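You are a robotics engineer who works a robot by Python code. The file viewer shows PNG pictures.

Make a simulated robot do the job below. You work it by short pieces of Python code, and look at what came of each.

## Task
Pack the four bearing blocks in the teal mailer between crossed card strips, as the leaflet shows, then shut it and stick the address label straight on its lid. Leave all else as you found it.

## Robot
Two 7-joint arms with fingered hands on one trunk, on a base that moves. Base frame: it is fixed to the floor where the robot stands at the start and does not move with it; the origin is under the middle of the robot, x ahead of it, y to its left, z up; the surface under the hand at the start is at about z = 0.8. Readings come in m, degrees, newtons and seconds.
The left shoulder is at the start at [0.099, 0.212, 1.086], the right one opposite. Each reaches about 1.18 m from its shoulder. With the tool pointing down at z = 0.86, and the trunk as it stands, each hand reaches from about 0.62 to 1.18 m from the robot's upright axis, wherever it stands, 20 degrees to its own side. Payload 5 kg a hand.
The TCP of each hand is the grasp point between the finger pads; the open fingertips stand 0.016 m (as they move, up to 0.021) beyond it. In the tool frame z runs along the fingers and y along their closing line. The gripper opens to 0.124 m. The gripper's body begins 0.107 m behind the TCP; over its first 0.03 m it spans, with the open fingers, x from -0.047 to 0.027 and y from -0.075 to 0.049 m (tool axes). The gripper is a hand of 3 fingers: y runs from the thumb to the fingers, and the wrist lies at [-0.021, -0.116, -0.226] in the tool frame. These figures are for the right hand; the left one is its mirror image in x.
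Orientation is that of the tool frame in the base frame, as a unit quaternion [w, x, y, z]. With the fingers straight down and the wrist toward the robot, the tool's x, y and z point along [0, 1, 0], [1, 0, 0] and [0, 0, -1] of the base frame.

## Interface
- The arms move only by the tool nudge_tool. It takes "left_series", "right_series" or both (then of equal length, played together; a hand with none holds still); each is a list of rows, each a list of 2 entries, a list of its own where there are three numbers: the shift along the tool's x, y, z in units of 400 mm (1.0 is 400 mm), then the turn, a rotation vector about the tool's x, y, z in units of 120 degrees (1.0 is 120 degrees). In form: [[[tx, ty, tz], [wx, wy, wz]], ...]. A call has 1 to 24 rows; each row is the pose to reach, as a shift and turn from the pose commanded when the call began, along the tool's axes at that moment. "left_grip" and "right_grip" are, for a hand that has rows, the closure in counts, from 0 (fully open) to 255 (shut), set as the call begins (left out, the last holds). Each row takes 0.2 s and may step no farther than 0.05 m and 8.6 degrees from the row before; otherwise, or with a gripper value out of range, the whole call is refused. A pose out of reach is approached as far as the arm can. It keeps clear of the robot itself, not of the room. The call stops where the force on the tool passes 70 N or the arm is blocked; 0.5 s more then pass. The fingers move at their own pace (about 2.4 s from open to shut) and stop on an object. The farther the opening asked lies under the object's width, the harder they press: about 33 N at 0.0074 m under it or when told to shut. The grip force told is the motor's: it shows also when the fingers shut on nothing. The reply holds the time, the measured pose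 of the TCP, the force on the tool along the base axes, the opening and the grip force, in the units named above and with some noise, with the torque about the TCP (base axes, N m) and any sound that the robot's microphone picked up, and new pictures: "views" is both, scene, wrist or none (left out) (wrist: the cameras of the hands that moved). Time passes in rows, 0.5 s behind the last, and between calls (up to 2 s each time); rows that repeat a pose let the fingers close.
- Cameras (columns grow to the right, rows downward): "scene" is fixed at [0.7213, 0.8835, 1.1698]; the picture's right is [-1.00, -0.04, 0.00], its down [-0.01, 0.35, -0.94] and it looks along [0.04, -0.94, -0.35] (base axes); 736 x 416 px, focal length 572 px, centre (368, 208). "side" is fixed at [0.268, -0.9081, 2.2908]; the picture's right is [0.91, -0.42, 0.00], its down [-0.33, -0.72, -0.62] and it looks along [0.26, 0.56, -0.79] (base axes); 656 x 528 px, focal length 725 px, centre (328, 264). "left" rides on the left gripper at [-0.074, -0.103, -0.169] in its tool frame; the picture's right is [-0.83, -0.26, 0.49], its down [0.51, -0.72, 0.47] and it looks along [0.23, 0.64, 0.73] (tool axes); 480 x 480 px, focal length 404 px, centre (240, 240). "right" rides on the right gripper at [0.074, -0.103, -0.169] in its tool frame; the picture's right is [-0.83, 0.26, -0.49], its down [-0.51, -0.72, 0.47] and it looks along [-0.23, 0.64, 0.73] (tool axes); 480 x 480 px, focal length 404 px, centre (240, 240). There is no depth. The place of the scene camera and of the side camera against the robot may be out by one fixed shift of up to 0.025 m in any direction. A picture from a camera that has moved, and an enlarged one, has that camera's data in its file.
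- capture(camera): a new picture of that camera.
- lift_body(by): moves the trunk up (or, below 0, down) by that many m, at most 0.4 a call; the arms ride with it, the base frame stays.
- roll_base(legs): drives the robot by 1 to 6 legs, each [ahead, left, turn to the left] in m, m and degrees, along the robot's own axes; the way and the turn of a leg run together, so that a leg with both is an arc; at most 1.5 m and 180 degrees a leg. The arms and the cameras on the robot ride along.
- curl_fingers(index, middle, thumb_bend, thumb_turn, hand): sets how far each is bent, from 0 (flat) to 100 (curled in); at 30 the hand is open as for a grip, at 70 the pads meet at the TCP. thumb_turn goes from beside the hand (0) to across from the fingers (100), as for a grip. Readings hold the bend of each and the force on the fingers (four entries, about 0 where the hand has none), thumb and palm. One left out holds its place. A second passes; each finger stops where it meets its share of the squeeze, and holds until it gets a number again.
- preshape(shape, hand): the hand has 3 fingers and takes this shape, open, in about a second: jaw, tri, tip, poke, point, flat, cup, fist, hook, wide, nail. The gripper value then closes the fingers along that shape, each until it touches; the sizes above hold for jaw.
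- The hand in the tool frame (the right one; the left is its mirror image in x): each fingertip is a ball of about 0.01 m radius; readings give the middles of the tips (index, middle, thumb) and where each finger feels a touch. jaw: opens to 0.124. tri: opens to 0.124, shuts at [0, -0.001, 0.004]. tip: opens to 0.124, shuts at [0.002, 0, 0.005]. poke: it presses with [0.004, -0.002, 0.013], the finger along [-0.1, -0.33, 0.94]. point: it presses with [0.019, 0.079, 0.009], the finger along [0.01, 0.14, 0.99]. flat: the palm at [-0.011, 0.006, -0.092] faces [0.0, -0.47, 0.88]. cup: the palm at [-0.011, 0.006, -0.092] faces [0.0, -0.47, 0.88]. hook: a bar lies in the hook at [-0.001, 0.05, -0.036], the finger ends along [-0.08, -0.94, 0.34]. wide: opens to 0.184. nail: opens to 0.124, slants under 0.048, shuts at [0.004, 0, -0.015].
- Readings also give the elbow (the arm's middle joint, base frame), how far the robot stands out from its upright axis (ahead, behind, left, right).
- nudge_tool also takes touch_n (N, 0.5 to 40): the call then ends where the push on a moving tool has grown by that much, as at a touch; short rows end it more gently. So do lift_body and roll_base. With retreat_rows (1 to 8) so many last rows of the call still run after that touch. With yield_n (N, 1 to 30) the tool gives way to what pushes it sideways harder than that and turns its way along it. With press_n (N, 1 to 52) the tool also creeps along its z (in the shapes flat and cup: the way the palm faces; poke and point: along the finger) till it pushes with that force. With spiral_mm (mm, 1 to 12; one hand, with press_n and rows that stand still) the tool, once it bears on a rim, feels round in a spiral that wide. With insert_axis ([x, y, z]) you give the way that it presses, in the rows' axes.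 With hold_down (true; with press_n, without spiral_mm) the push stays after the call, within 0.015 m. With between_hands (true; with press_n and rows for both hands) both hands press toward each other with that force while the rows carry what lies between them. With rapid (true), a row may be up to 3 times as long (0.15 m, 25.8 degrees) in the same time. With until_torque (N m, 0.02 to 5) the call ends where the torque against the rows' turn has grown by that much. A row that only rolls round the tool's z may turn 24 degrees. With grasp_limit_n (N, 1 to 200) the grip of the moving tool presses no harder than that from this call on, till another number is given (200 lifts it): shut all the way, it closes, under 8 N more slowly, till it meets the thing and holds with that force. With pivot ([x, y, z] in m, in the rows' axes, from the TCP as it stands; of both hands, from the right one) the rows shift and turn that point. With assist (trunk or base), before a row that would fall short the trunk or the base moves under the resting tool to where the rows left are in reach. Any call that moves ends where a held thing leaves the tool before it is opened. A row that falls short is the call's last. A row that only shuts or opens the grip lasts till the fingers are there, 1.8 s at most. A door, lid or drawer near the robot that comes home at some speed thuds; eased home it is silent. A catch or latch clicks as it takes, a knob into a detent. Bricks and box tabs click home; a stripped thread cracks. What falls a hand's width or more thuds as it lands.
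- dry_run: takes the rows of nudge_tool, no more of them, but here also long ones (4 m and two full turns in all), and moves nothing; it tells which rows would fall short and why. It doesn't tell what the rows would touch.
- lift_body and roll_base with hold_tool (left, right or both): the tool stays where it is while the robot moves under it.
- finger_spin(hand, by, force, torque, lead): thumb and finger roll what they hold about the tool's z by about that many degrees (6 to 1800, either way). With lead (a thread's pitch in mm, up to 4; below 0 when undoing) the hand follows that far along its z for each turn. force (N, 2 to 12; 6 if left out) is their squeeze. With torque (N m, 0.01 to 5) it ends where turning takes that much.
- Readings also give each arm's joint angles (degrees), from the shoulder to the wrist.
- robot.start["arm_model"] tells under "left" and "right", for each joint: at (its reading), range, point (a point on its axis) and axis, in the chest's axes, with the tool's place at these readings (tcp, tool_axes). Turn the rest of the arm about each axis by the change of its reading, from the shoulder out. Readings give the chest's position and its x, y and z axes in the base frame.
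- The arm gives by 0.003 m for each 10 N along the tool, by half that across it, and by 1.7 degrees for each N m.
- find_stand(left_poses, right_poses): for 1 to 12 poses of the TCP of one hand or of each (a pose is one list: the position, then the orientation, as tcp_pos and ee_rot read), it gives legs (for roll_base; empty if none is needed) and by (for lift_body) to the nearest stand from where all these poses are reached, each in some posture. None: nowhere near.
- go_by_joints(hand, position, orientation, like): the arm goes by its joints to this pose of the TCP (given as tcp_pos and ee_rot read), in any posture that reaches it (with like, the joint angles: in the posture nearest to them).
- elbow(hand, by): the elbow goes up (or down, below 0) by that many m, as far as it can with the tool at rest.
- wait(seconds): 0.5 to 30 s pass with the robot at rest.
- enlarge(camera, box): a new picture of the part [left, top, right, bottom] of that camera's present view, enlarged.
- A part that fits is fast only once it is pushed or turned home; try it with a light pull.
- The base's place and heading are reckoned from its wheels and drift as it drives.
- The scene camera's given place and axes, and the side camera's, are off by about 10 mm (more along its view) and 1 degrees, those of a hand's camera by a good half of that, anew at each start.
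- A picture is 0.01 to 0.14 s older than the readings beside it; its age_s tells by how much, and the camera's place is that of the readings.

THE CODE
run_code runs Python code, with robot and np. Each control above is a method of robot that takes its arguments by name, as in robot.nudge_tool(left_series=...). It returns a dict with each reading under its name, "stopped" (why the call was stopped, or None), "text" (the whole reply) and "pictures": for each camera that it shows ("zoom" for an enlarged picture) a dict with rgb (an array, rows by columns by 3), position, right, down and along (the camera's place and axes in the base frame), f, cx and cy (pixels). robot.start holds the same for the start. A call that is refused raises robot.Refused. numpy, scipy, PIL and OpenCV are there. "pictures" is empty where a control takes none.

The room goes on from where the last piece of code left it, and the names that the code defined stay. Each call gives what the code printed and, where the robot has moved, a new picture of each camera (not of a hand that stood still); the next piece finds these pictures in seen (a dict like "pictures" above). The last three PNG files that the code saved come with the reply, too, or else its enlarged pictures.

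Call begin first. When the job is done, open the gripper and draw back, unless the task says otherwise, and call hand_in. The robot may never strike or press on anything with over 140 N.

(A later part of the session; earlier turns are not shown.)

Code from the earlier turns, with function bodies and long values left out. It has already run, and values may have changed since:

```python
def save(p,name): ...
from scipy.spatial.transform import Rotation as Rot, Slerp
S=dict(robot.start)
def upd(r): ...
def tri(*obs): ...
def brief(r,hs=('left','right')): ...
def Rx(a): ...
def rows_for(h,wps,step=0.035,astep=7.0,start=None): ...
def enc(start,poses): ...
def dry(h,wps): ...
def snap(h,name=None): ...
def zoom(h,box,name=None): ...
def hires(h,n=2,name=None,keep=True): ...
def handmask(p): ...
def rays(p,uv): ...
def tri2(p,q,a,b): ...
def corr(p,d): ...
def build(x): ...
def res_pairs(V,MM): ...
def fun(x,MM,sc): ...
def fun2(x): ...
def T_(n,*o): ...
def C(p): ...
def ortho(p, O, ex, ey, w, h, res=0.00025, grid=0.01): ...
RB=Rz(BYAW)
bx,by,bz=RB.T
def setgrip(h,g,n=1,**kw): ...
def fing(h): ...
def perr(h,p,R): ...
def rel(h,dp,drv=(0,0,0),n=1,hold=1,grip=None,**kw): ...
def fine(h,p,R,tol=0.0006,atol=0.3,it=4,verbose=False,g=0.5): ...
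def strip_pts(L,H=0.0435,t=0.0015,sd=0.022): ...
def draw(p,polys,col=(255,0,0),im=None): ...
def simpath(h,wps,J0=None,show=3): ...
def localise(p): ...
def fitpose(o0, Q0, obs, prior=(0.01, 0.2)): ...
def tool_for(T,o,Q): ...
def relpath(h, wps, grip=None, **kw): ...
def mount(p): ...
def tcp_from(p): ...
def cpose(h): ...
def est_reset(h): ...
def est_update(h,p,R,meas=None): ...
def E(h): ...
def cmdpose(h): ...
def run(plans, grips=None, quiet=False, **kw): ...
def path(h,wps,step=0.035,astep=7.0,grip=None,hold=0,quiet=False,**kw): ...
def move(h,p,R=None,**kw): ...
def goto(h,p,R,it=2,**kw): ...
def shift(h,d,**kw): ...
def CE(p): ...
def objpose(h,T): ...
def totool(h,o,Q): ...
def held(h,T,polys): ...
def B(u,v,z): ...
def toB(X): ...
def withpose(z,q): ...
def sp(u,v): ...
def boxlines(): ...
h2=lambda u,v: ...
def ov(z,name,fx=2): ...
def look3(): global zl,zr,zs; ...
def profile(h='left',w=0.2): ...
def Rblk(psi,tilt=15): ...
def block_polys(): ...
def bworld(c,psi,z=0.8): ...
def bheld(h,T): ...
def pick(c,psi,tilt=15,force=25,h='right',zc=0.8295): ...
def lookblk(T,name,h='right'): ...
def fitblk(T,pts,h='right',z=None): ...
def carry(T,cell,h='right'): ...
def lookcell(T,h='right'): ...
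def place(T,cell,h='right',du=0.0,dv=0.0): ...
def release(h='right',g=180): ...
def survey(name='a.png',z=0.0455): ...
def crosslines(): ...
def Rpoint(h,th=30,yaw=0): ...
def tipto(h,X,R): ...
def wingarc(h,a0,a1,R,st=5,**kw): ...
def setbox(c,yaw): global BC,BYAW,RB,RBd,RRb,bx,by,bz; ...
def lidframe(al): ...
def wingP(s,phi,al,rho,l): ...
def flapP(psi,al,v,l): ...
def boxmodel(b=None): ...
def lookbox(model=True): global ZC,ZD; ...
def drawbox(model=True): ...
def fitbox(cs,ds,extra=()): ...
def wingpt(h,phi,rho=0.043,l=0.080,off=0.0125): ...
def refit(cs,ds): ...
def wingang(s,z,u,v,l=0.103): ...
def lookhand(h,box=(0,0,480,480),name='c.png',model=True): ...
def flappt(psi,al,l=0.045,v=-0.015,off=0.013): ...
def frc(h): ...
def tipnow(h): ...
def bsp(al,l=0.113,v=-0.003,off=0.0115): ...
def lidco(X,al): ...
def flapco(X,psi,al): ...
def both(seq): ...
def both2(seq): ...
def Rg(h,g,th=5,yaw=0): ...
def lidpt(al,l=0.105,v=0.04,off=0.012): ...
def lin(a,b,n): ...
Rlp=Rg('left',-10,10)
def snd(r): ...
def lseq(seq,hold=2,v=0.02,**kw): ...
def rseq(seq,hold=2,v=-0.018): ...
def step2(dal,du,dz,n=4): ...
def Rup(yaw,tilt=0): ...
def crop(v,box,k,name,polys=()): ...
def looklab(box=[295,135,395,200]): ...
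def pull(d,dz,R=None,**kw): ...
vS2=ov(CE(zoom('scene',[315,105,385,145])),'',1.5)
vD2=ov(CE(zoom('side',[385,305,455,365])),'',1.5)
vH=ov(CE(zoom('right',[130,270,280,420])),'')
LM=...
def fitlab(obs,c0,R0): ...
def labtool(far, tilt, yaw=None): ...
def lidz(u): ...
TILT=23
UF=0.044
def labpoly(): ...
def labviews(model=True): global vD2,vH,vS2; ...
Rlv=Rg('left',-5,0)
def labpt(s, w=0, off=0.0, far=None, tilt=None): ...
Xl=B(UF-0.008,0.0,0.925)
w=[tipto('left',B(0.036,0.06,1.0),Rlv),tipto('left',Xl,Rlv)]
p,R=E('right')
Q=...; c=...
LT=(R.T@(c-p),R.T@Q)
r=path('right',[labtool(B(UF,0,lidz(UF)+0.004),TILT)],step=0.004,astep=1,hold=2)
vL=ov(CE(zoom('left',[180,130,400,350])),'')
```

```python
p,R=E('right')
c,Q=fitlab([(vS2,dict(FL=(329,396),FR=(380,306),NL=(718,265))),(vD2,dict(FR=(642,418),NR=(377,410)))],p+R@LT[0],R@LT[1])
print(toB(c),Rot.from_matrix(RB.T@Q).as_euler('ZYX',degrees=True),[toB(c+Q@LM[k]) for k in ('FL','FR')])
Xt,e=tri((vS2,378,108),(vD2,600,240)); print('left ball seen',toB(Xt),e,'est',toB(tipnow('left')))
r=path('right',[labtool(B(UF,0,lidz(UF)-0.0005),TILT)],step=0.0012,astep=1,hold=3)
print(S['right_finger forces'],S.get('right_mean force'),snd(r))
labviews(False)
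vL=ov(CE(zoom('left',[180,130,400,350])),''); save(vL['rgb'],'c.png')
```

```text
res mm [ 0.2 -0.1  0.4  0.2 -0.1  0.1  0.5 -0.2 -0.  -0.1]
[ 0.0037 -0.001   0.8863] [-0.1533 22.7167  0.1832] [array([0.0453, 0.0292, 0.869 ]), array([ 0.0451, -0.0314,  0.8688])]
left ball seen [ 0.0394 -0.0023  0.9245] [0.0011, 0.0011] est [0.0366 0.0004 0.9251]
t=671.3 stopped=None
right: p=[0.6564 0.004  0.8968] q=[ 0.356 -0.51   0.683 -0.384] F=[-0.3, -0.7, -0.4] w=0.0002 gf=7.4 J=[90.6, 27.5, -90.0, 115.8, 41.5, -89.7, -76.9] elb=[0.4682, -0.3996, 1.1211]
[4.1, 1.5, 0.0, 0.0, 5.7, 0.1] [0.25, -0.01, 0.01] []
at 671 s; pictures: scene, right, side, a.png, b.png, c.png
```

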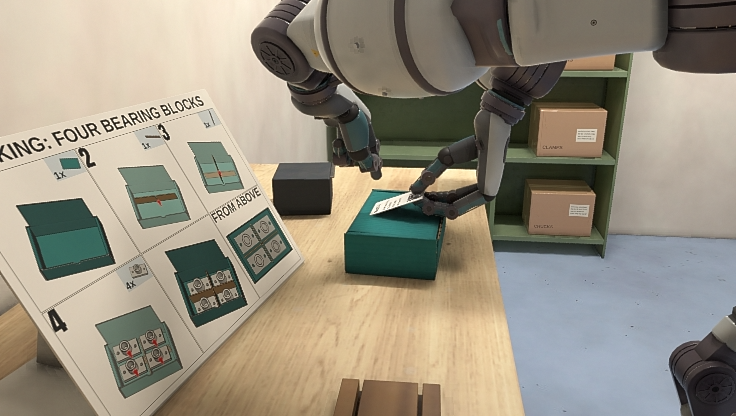

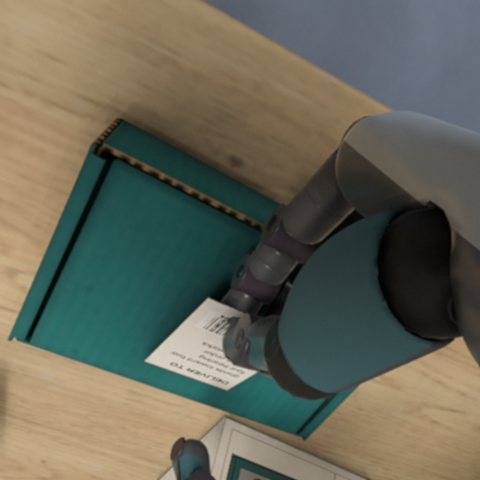

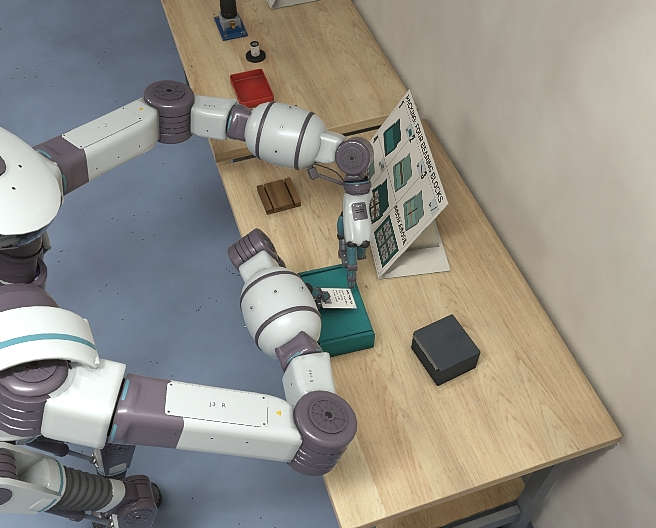

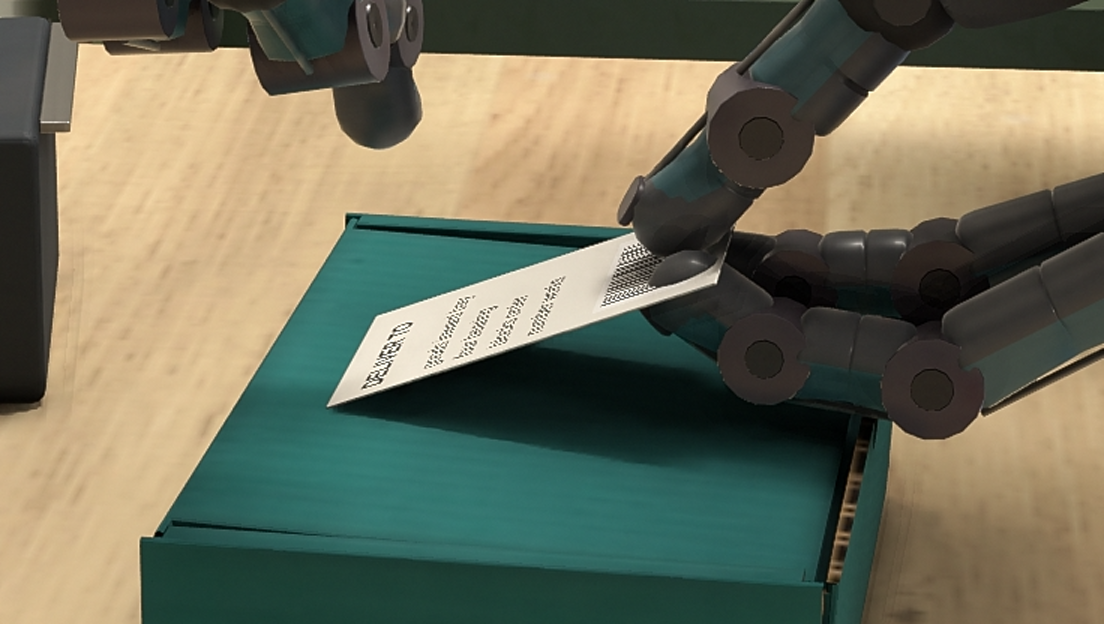

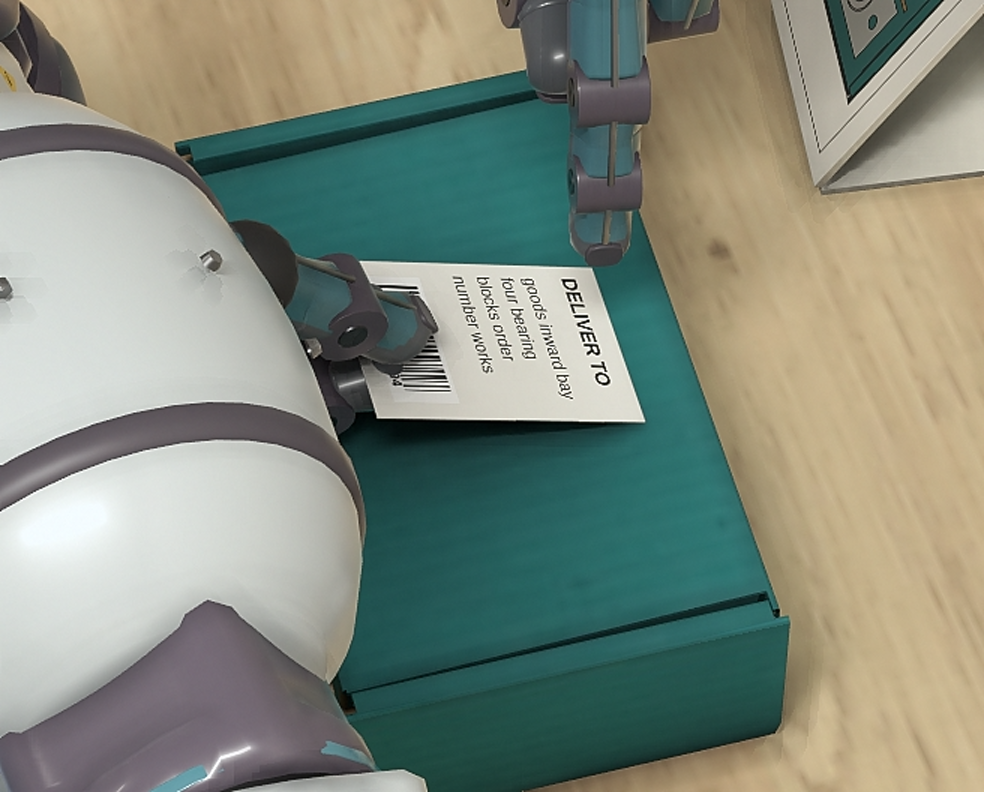

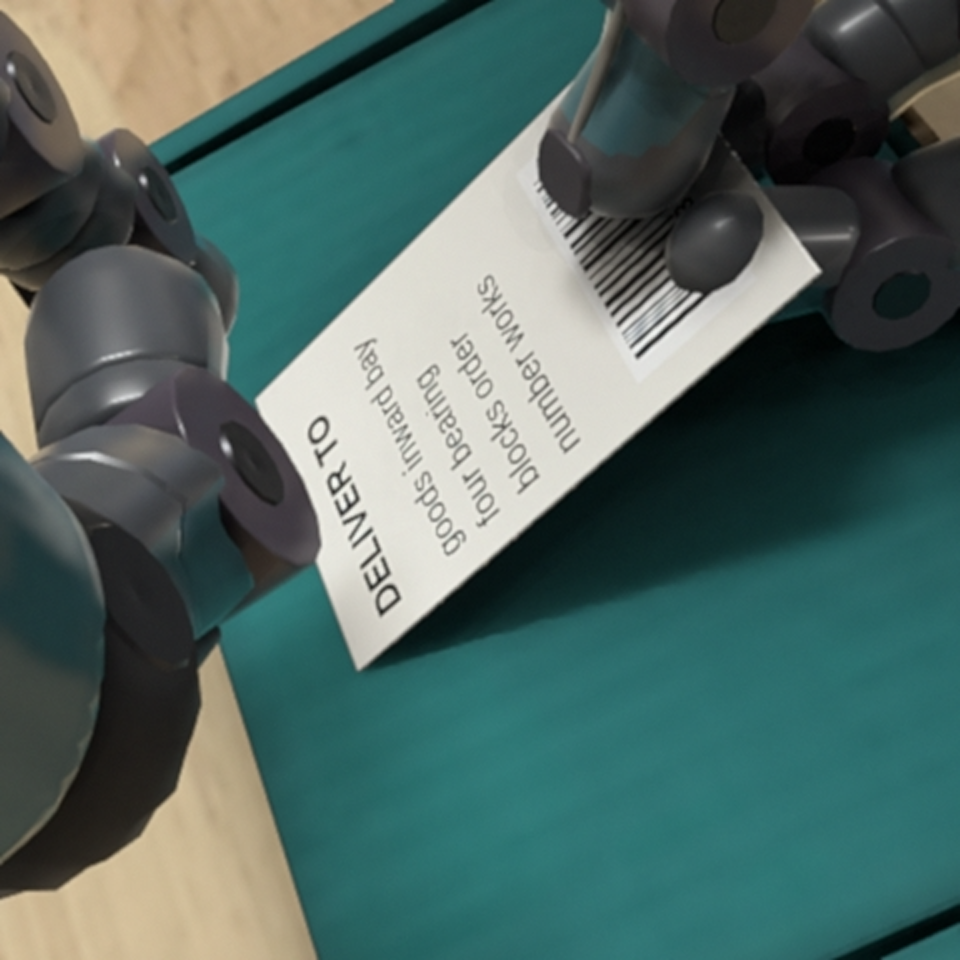

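```python
def ltip(u,v,z): return tipto('left',B(u-0.0027,v+0.0015,z),Rlv)
r=path('left',[ltip(0.035,-0.001,0.884)],step=0.012,hold=1,quiet=True)
pR,RR_=labtool(B(UF,0,lidz(UF)-0.0005),TILT)
for zt,du in [(0.879,0.0),(0.8765,0.0005),(0.8745,0.001),(0.873,0.0012),(0.8715,0.0012),(0.870,0.0012),(0.869,0.0012)]:
    r=run({'left':[ltip(0.035,-0.001,zt)]*3,'right':[(pR+du*bx,RR_)]*3},quiet=True)
    print(zt,S['left_finger forces'][0],S.get('left_mean force'),S.get('right_mean force'),S['right_finger forces'],snd(r))
    if S['left_finger forces'][0]>2.5: break
labviews(False)
vL=ov(CE(zoom('left',[180,130,400,350])),''); save(vL['rgb'],'c.png')
```

```text
0.879 2.9 [1.1, 0.38, 2.26] [-0.85, 0.13, -0.54] [4.9, 1.5, 0.0, 0.0, 5.7, 0.0] []
at 673 s; pictures: scene, left, side, a.png, b.png, c.png
```

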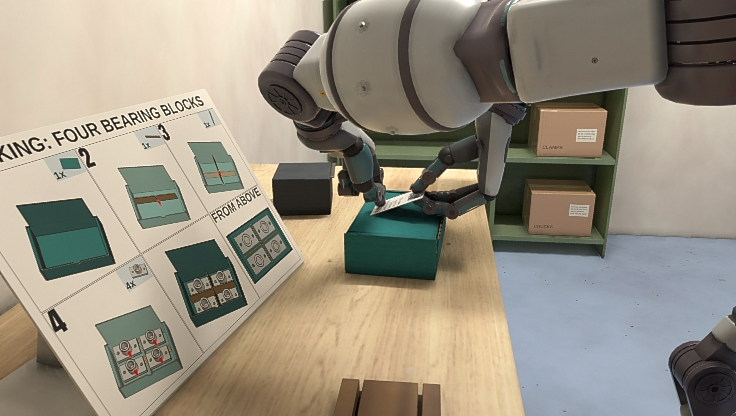

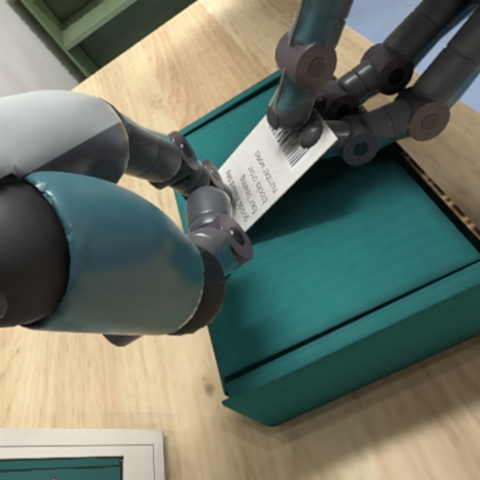

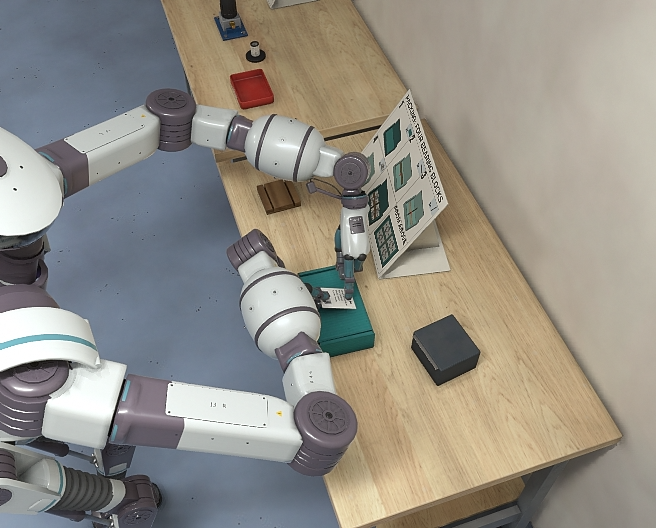

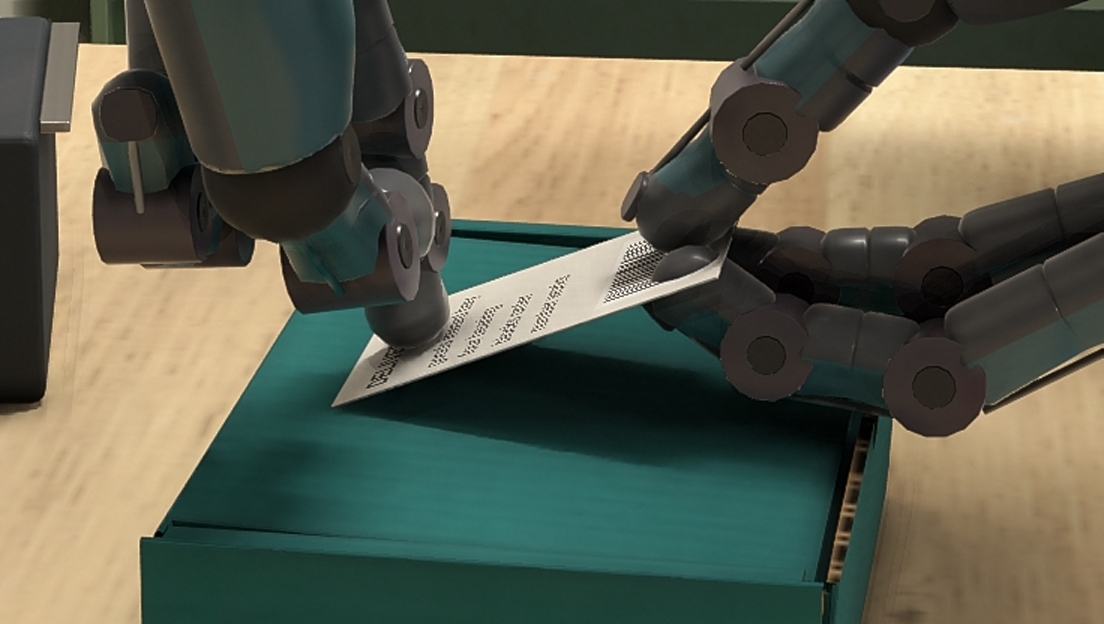

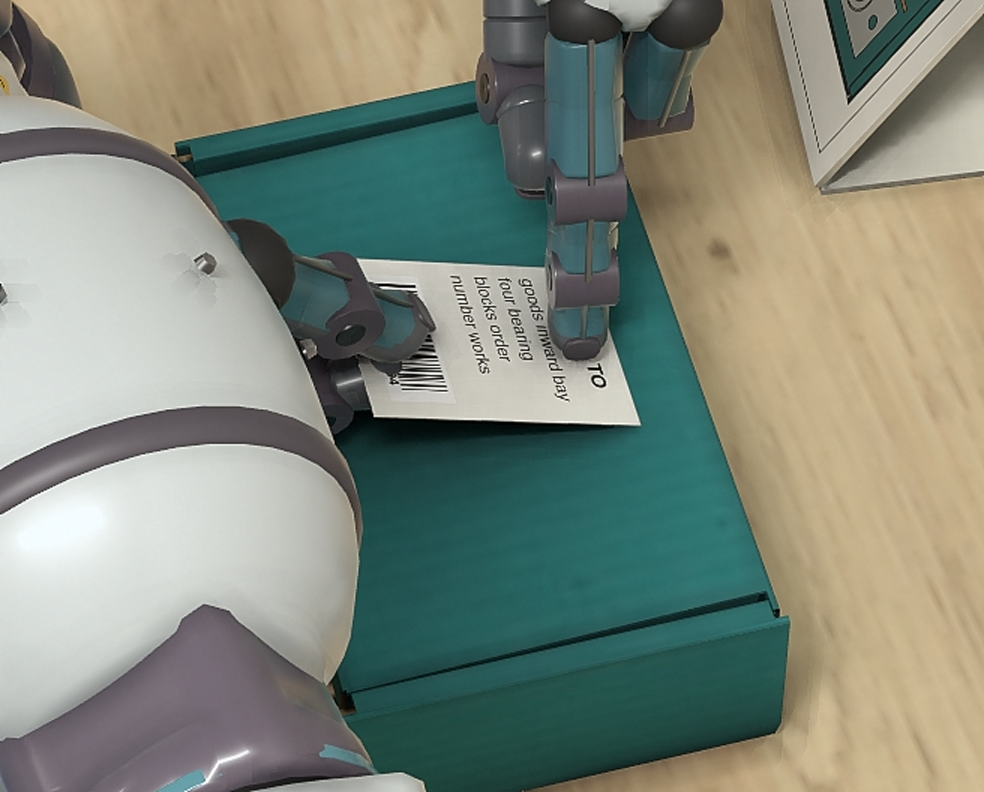

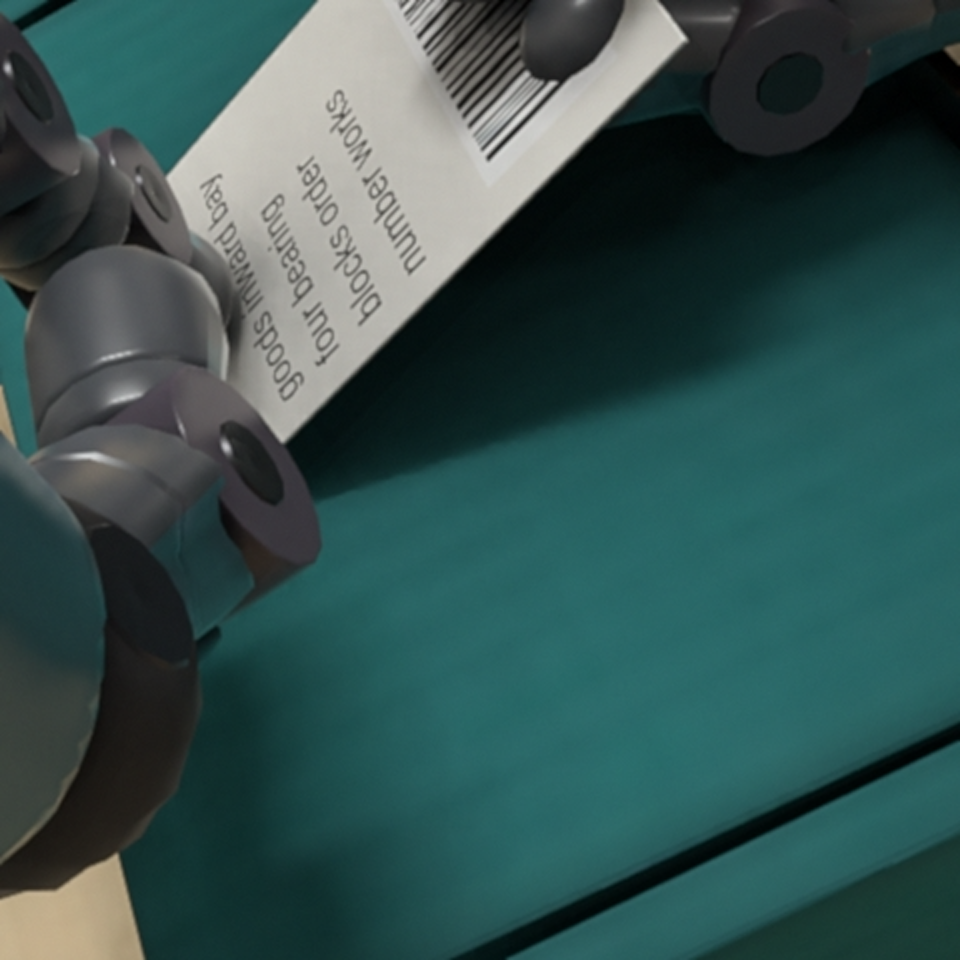

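```python
ax_=E('left')[1].T@np.array([0,0,-1.0])
r=upd(robot.nudge_tool(left_series=[[[0,0,0],[0,0,0]]]*3,press_n=2.5,hold_down=True,insert_axis=[float(x) for x in ax_]))
print(r['stopped'],S['left_finger forces'],S.get('left_mean force'))
r=upd(robot.curl_fingers(thumb_bend=58,hand='right'))
print(r['stopped'],S['right_bend'],S['right_fingertips'],S['right_finger forces'],S['left_finger forces'])
labviews(False)
```

```text
None [3.2, 0.1, 0.1, 0.0, 0.1, 0.0] [1.64, 0.27, 2.37]
None [70.0, 71.0, 60.0, 100.0] [[0.0077, 0.0079, 0.0043], [-0.0154, 0.0065, 0.0044], [-0.002, -0.0273, 0.0041]] [0.3, 0.4, 0.0, 0.0, 0.1, 0.0] [3.0, 0.0, 0.0, 0.0, 0.0, 0.0]
at 676 s; pictures: scene, right, side, a.png, b.png, c.png
```

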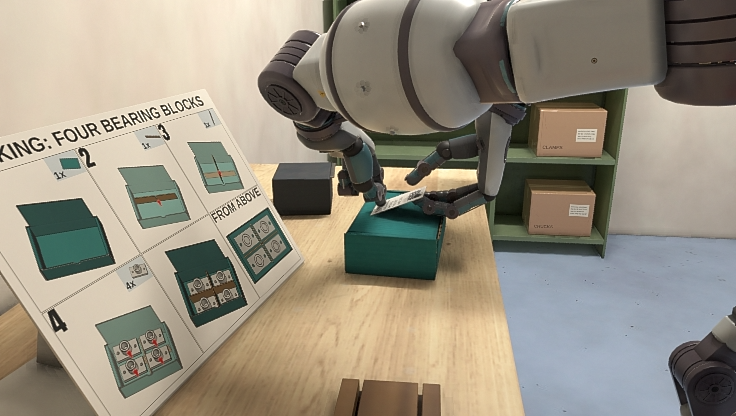

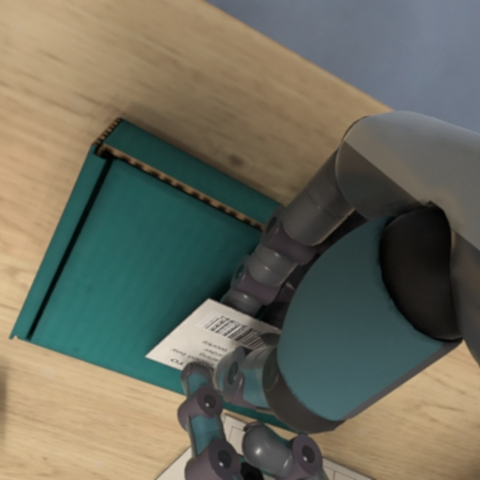

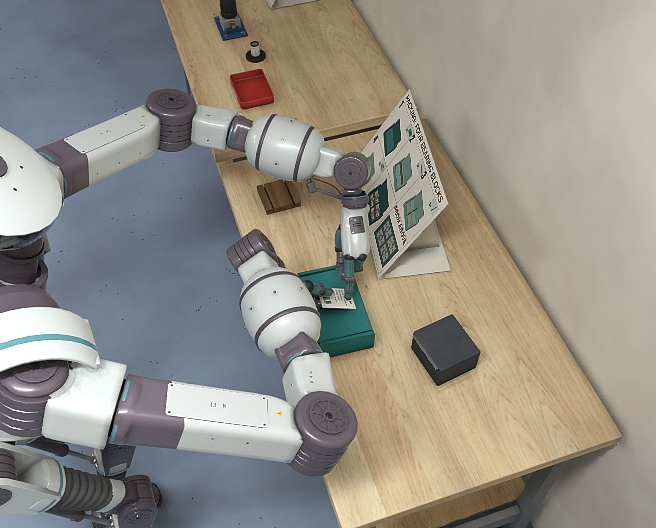

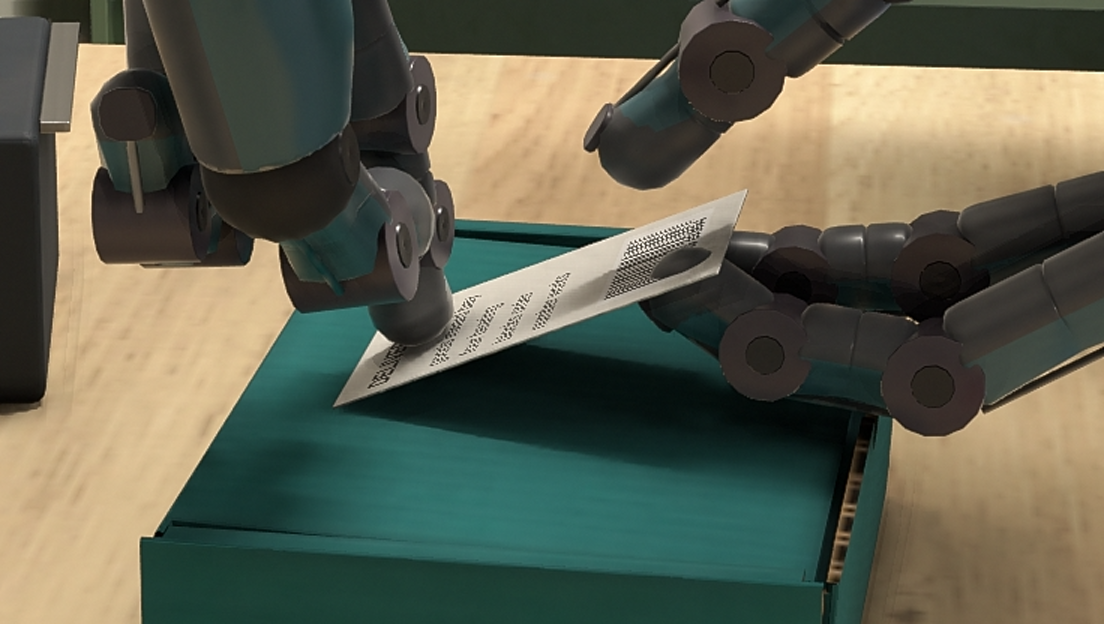

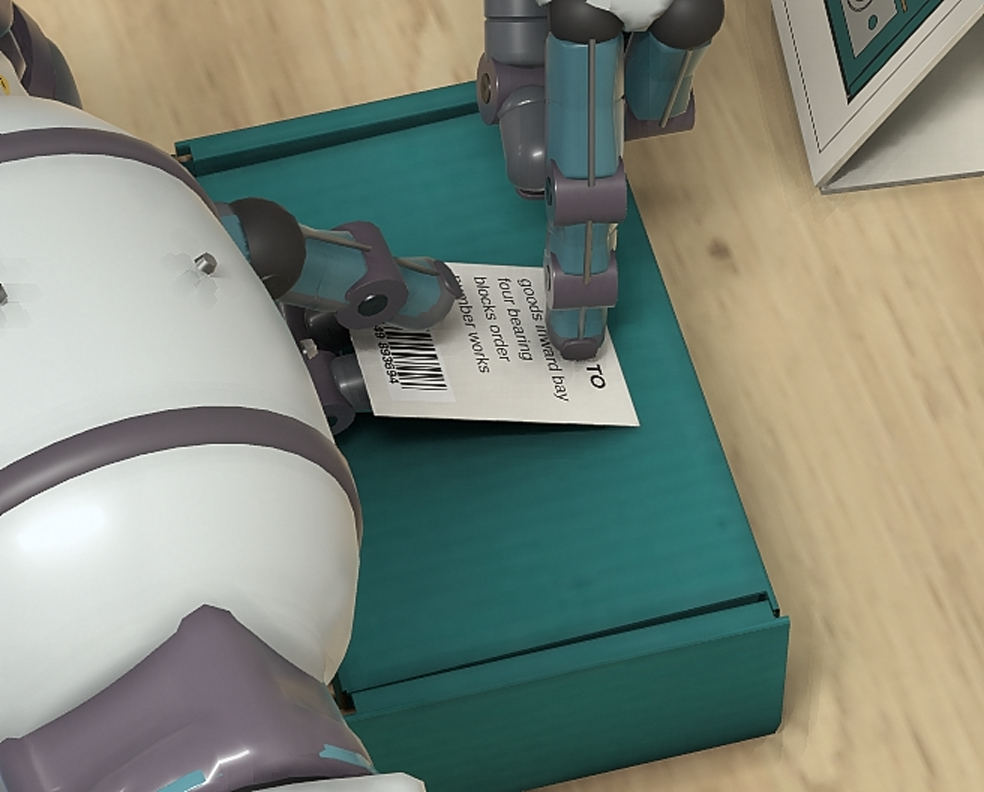

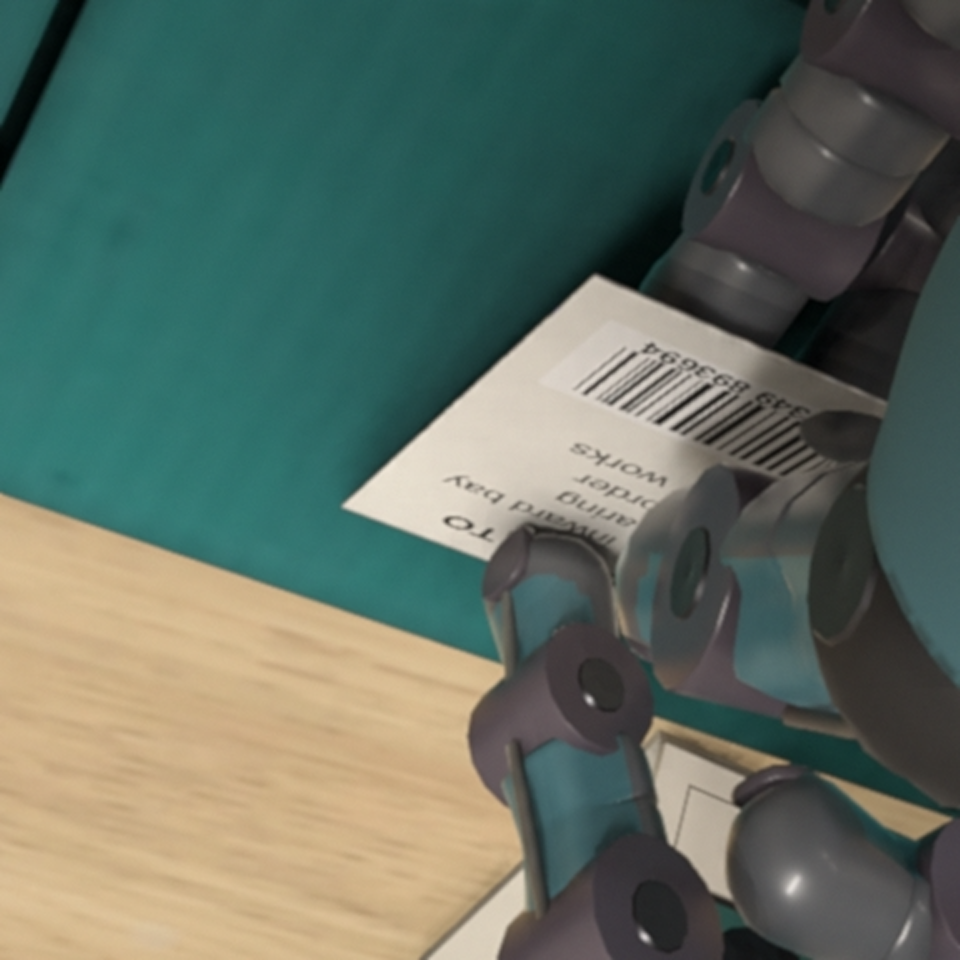

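```python
pR,RR_=E('right')
for d in (0.005,0.010):
    r=path('right',[(pR-d*bx-0.0005*bz,RR_)],step=0.001,hold=1,quiet=True)
    print(d,r['stopped'],S['right_finger forces'],S['left_finger forces'][0],S['left_force'],snd(r))
labviews(False)
```

```text
0.005 None [0.2, 0.3, 0.0, 0.0, 0.1, 0.0] 2.0 [0.1, -0.4, 2.3] []
0.01 None [0.1, 0.5, 0.1, 0.0, 0.1, 0.0] 2.4 [1.2, -0.2, 2.2] []
at 680 s; pictures: scene, right, left, side, a.png, b.png, c.png
```

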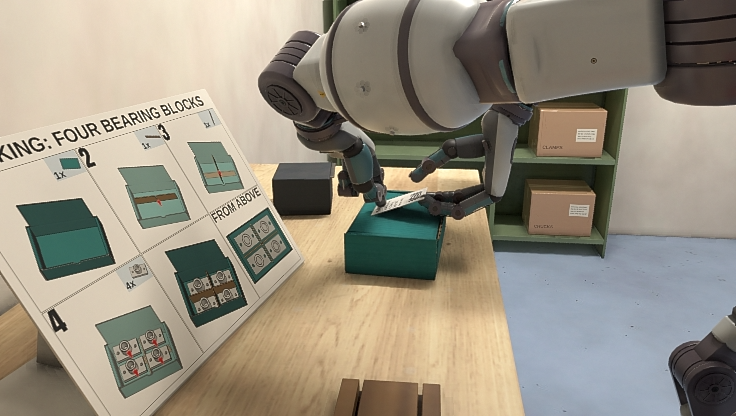

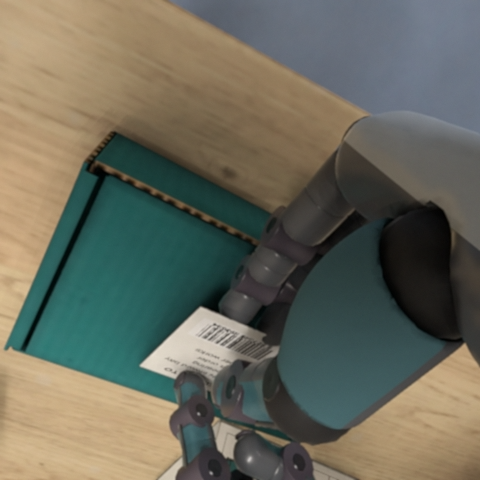

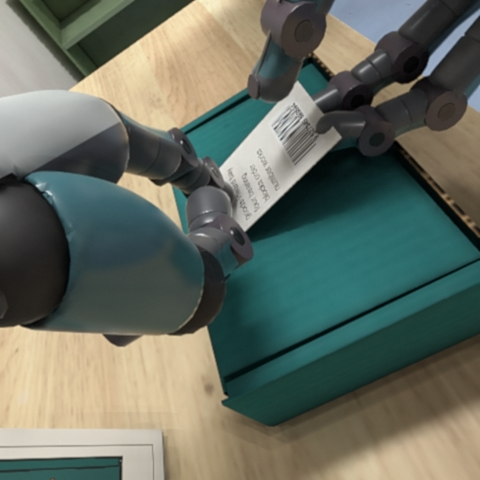

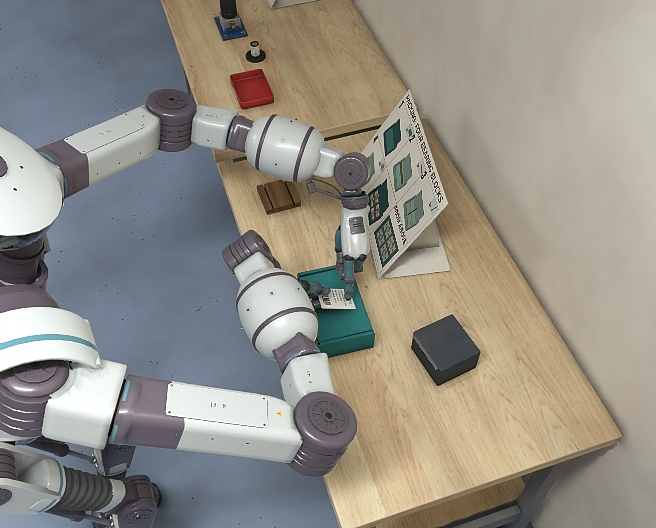

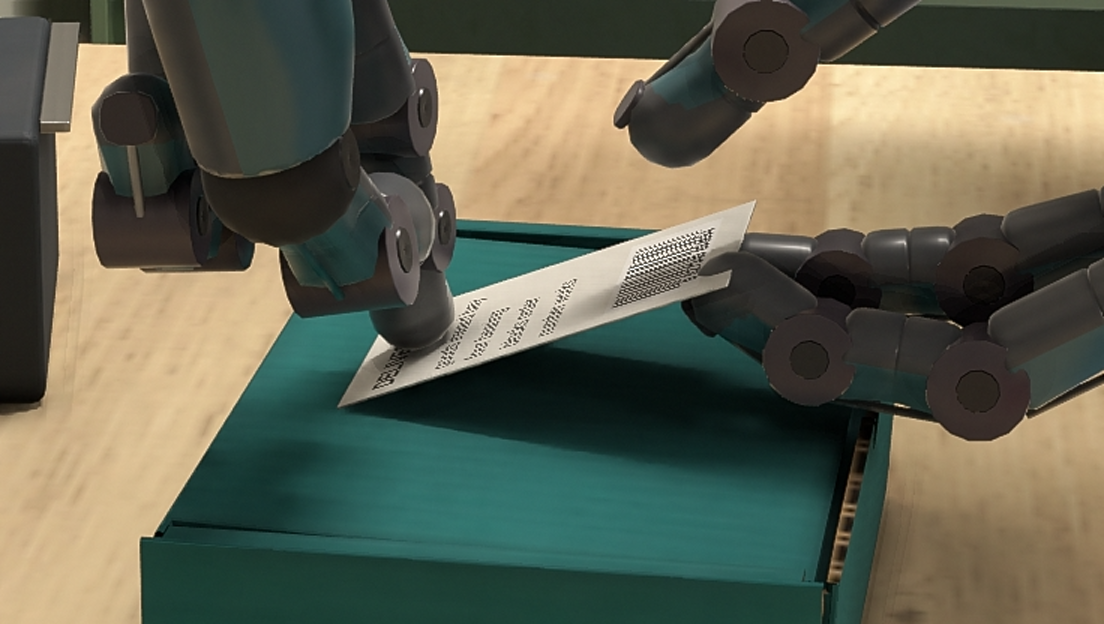

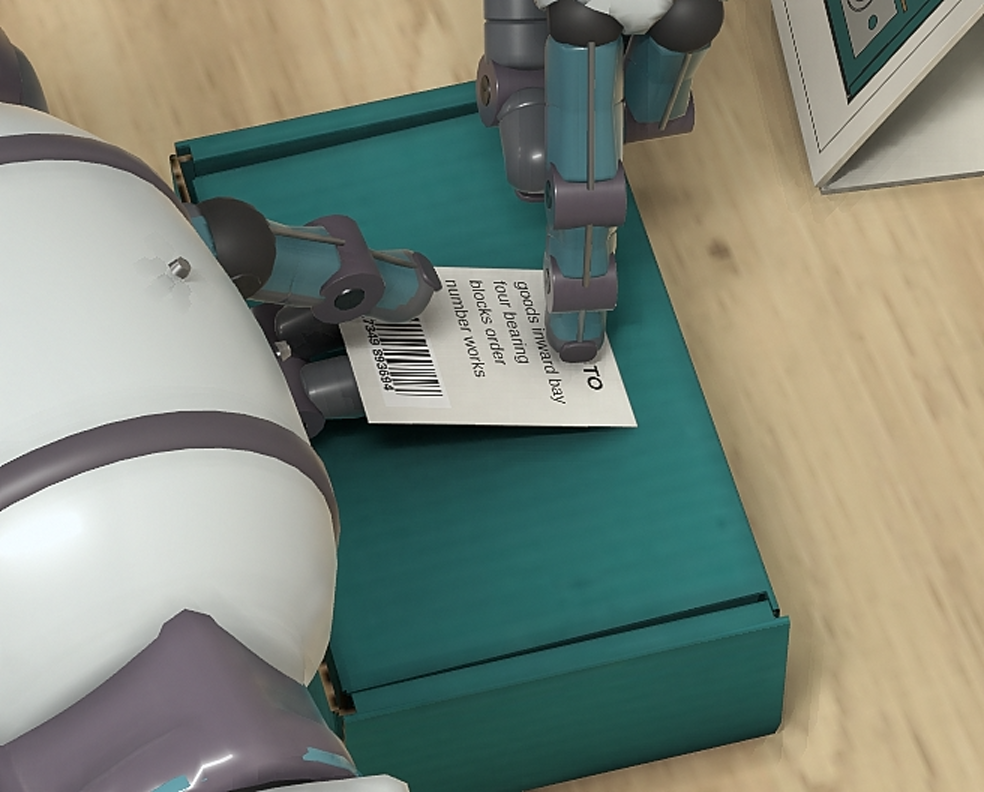

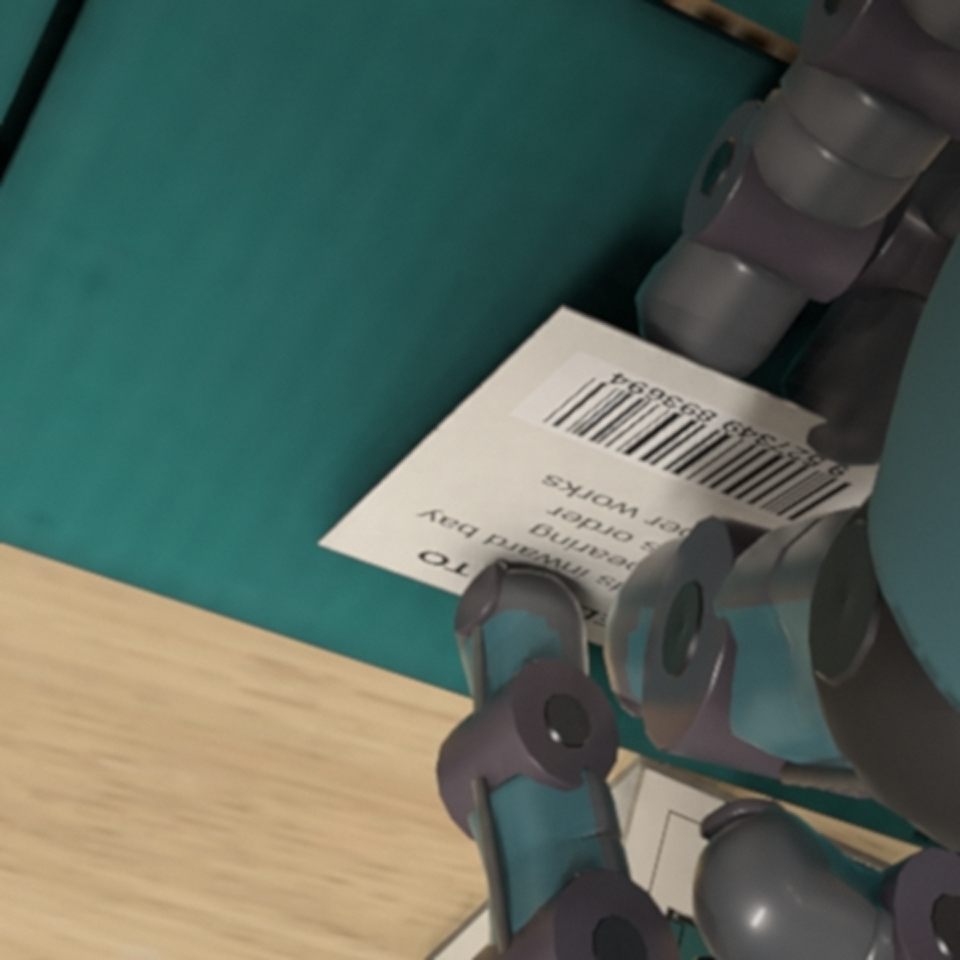

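```python
for d in (0.014,0.018,0.022,0.026,0.032):
    r=path('right',[(pR-d*bx-0.0005*bz,RR_)],step=0.001,hold=1,quiet=True)
    print(d,r['stopped'],S['right_finger forces'],S['left_finger forces'][0],S['left_force'],S['left_tcp_pos'],snd(r))
r=upd(robot.wait(seconds=1.5)); print(S['left_finger forces'][0],S['left_tcp_pos'])
labviews(False)
```

```text
0.014 None [0.0, 0.3, 0.0, 0.0, 0.1, 0.0] 2.0 [0.7, -0.8, 1.8] [0.7544, 0.0683, 0.8774] []
0.018 None [0.0, 0.2, 0.0, 0.0, 0.0, 0.0] 2.0 [-0.3, -0.1, 2.1] [0.7539, 0.0689, 0.8771] []
0.022 None [0.0, 0.5, 0.0, 0.1, 0.0, 0.0] 2.5 [0.6, -0.1, 2.8] [0.7541, 0.0681, 0.8754] []
0.026 None [0.0, 0.0, 0.1, 0.0, 0.0, 0.0] 0.0 [0.1, 0.5, 0.3] [0.7545, 0.0693, 0.8722] []
0.032 None [0.0, 0.0, 0.0, 0.0, 0.0, 0.1] 2.3 [-0.2, 0.2, 2.7] [0.7541, 0.0694, 0.8707] []
2.1 [0.754, 0.0693, 0.8706]
at 688 s; pictures: scene, right, left, side, a.png, b.png, c.png
```

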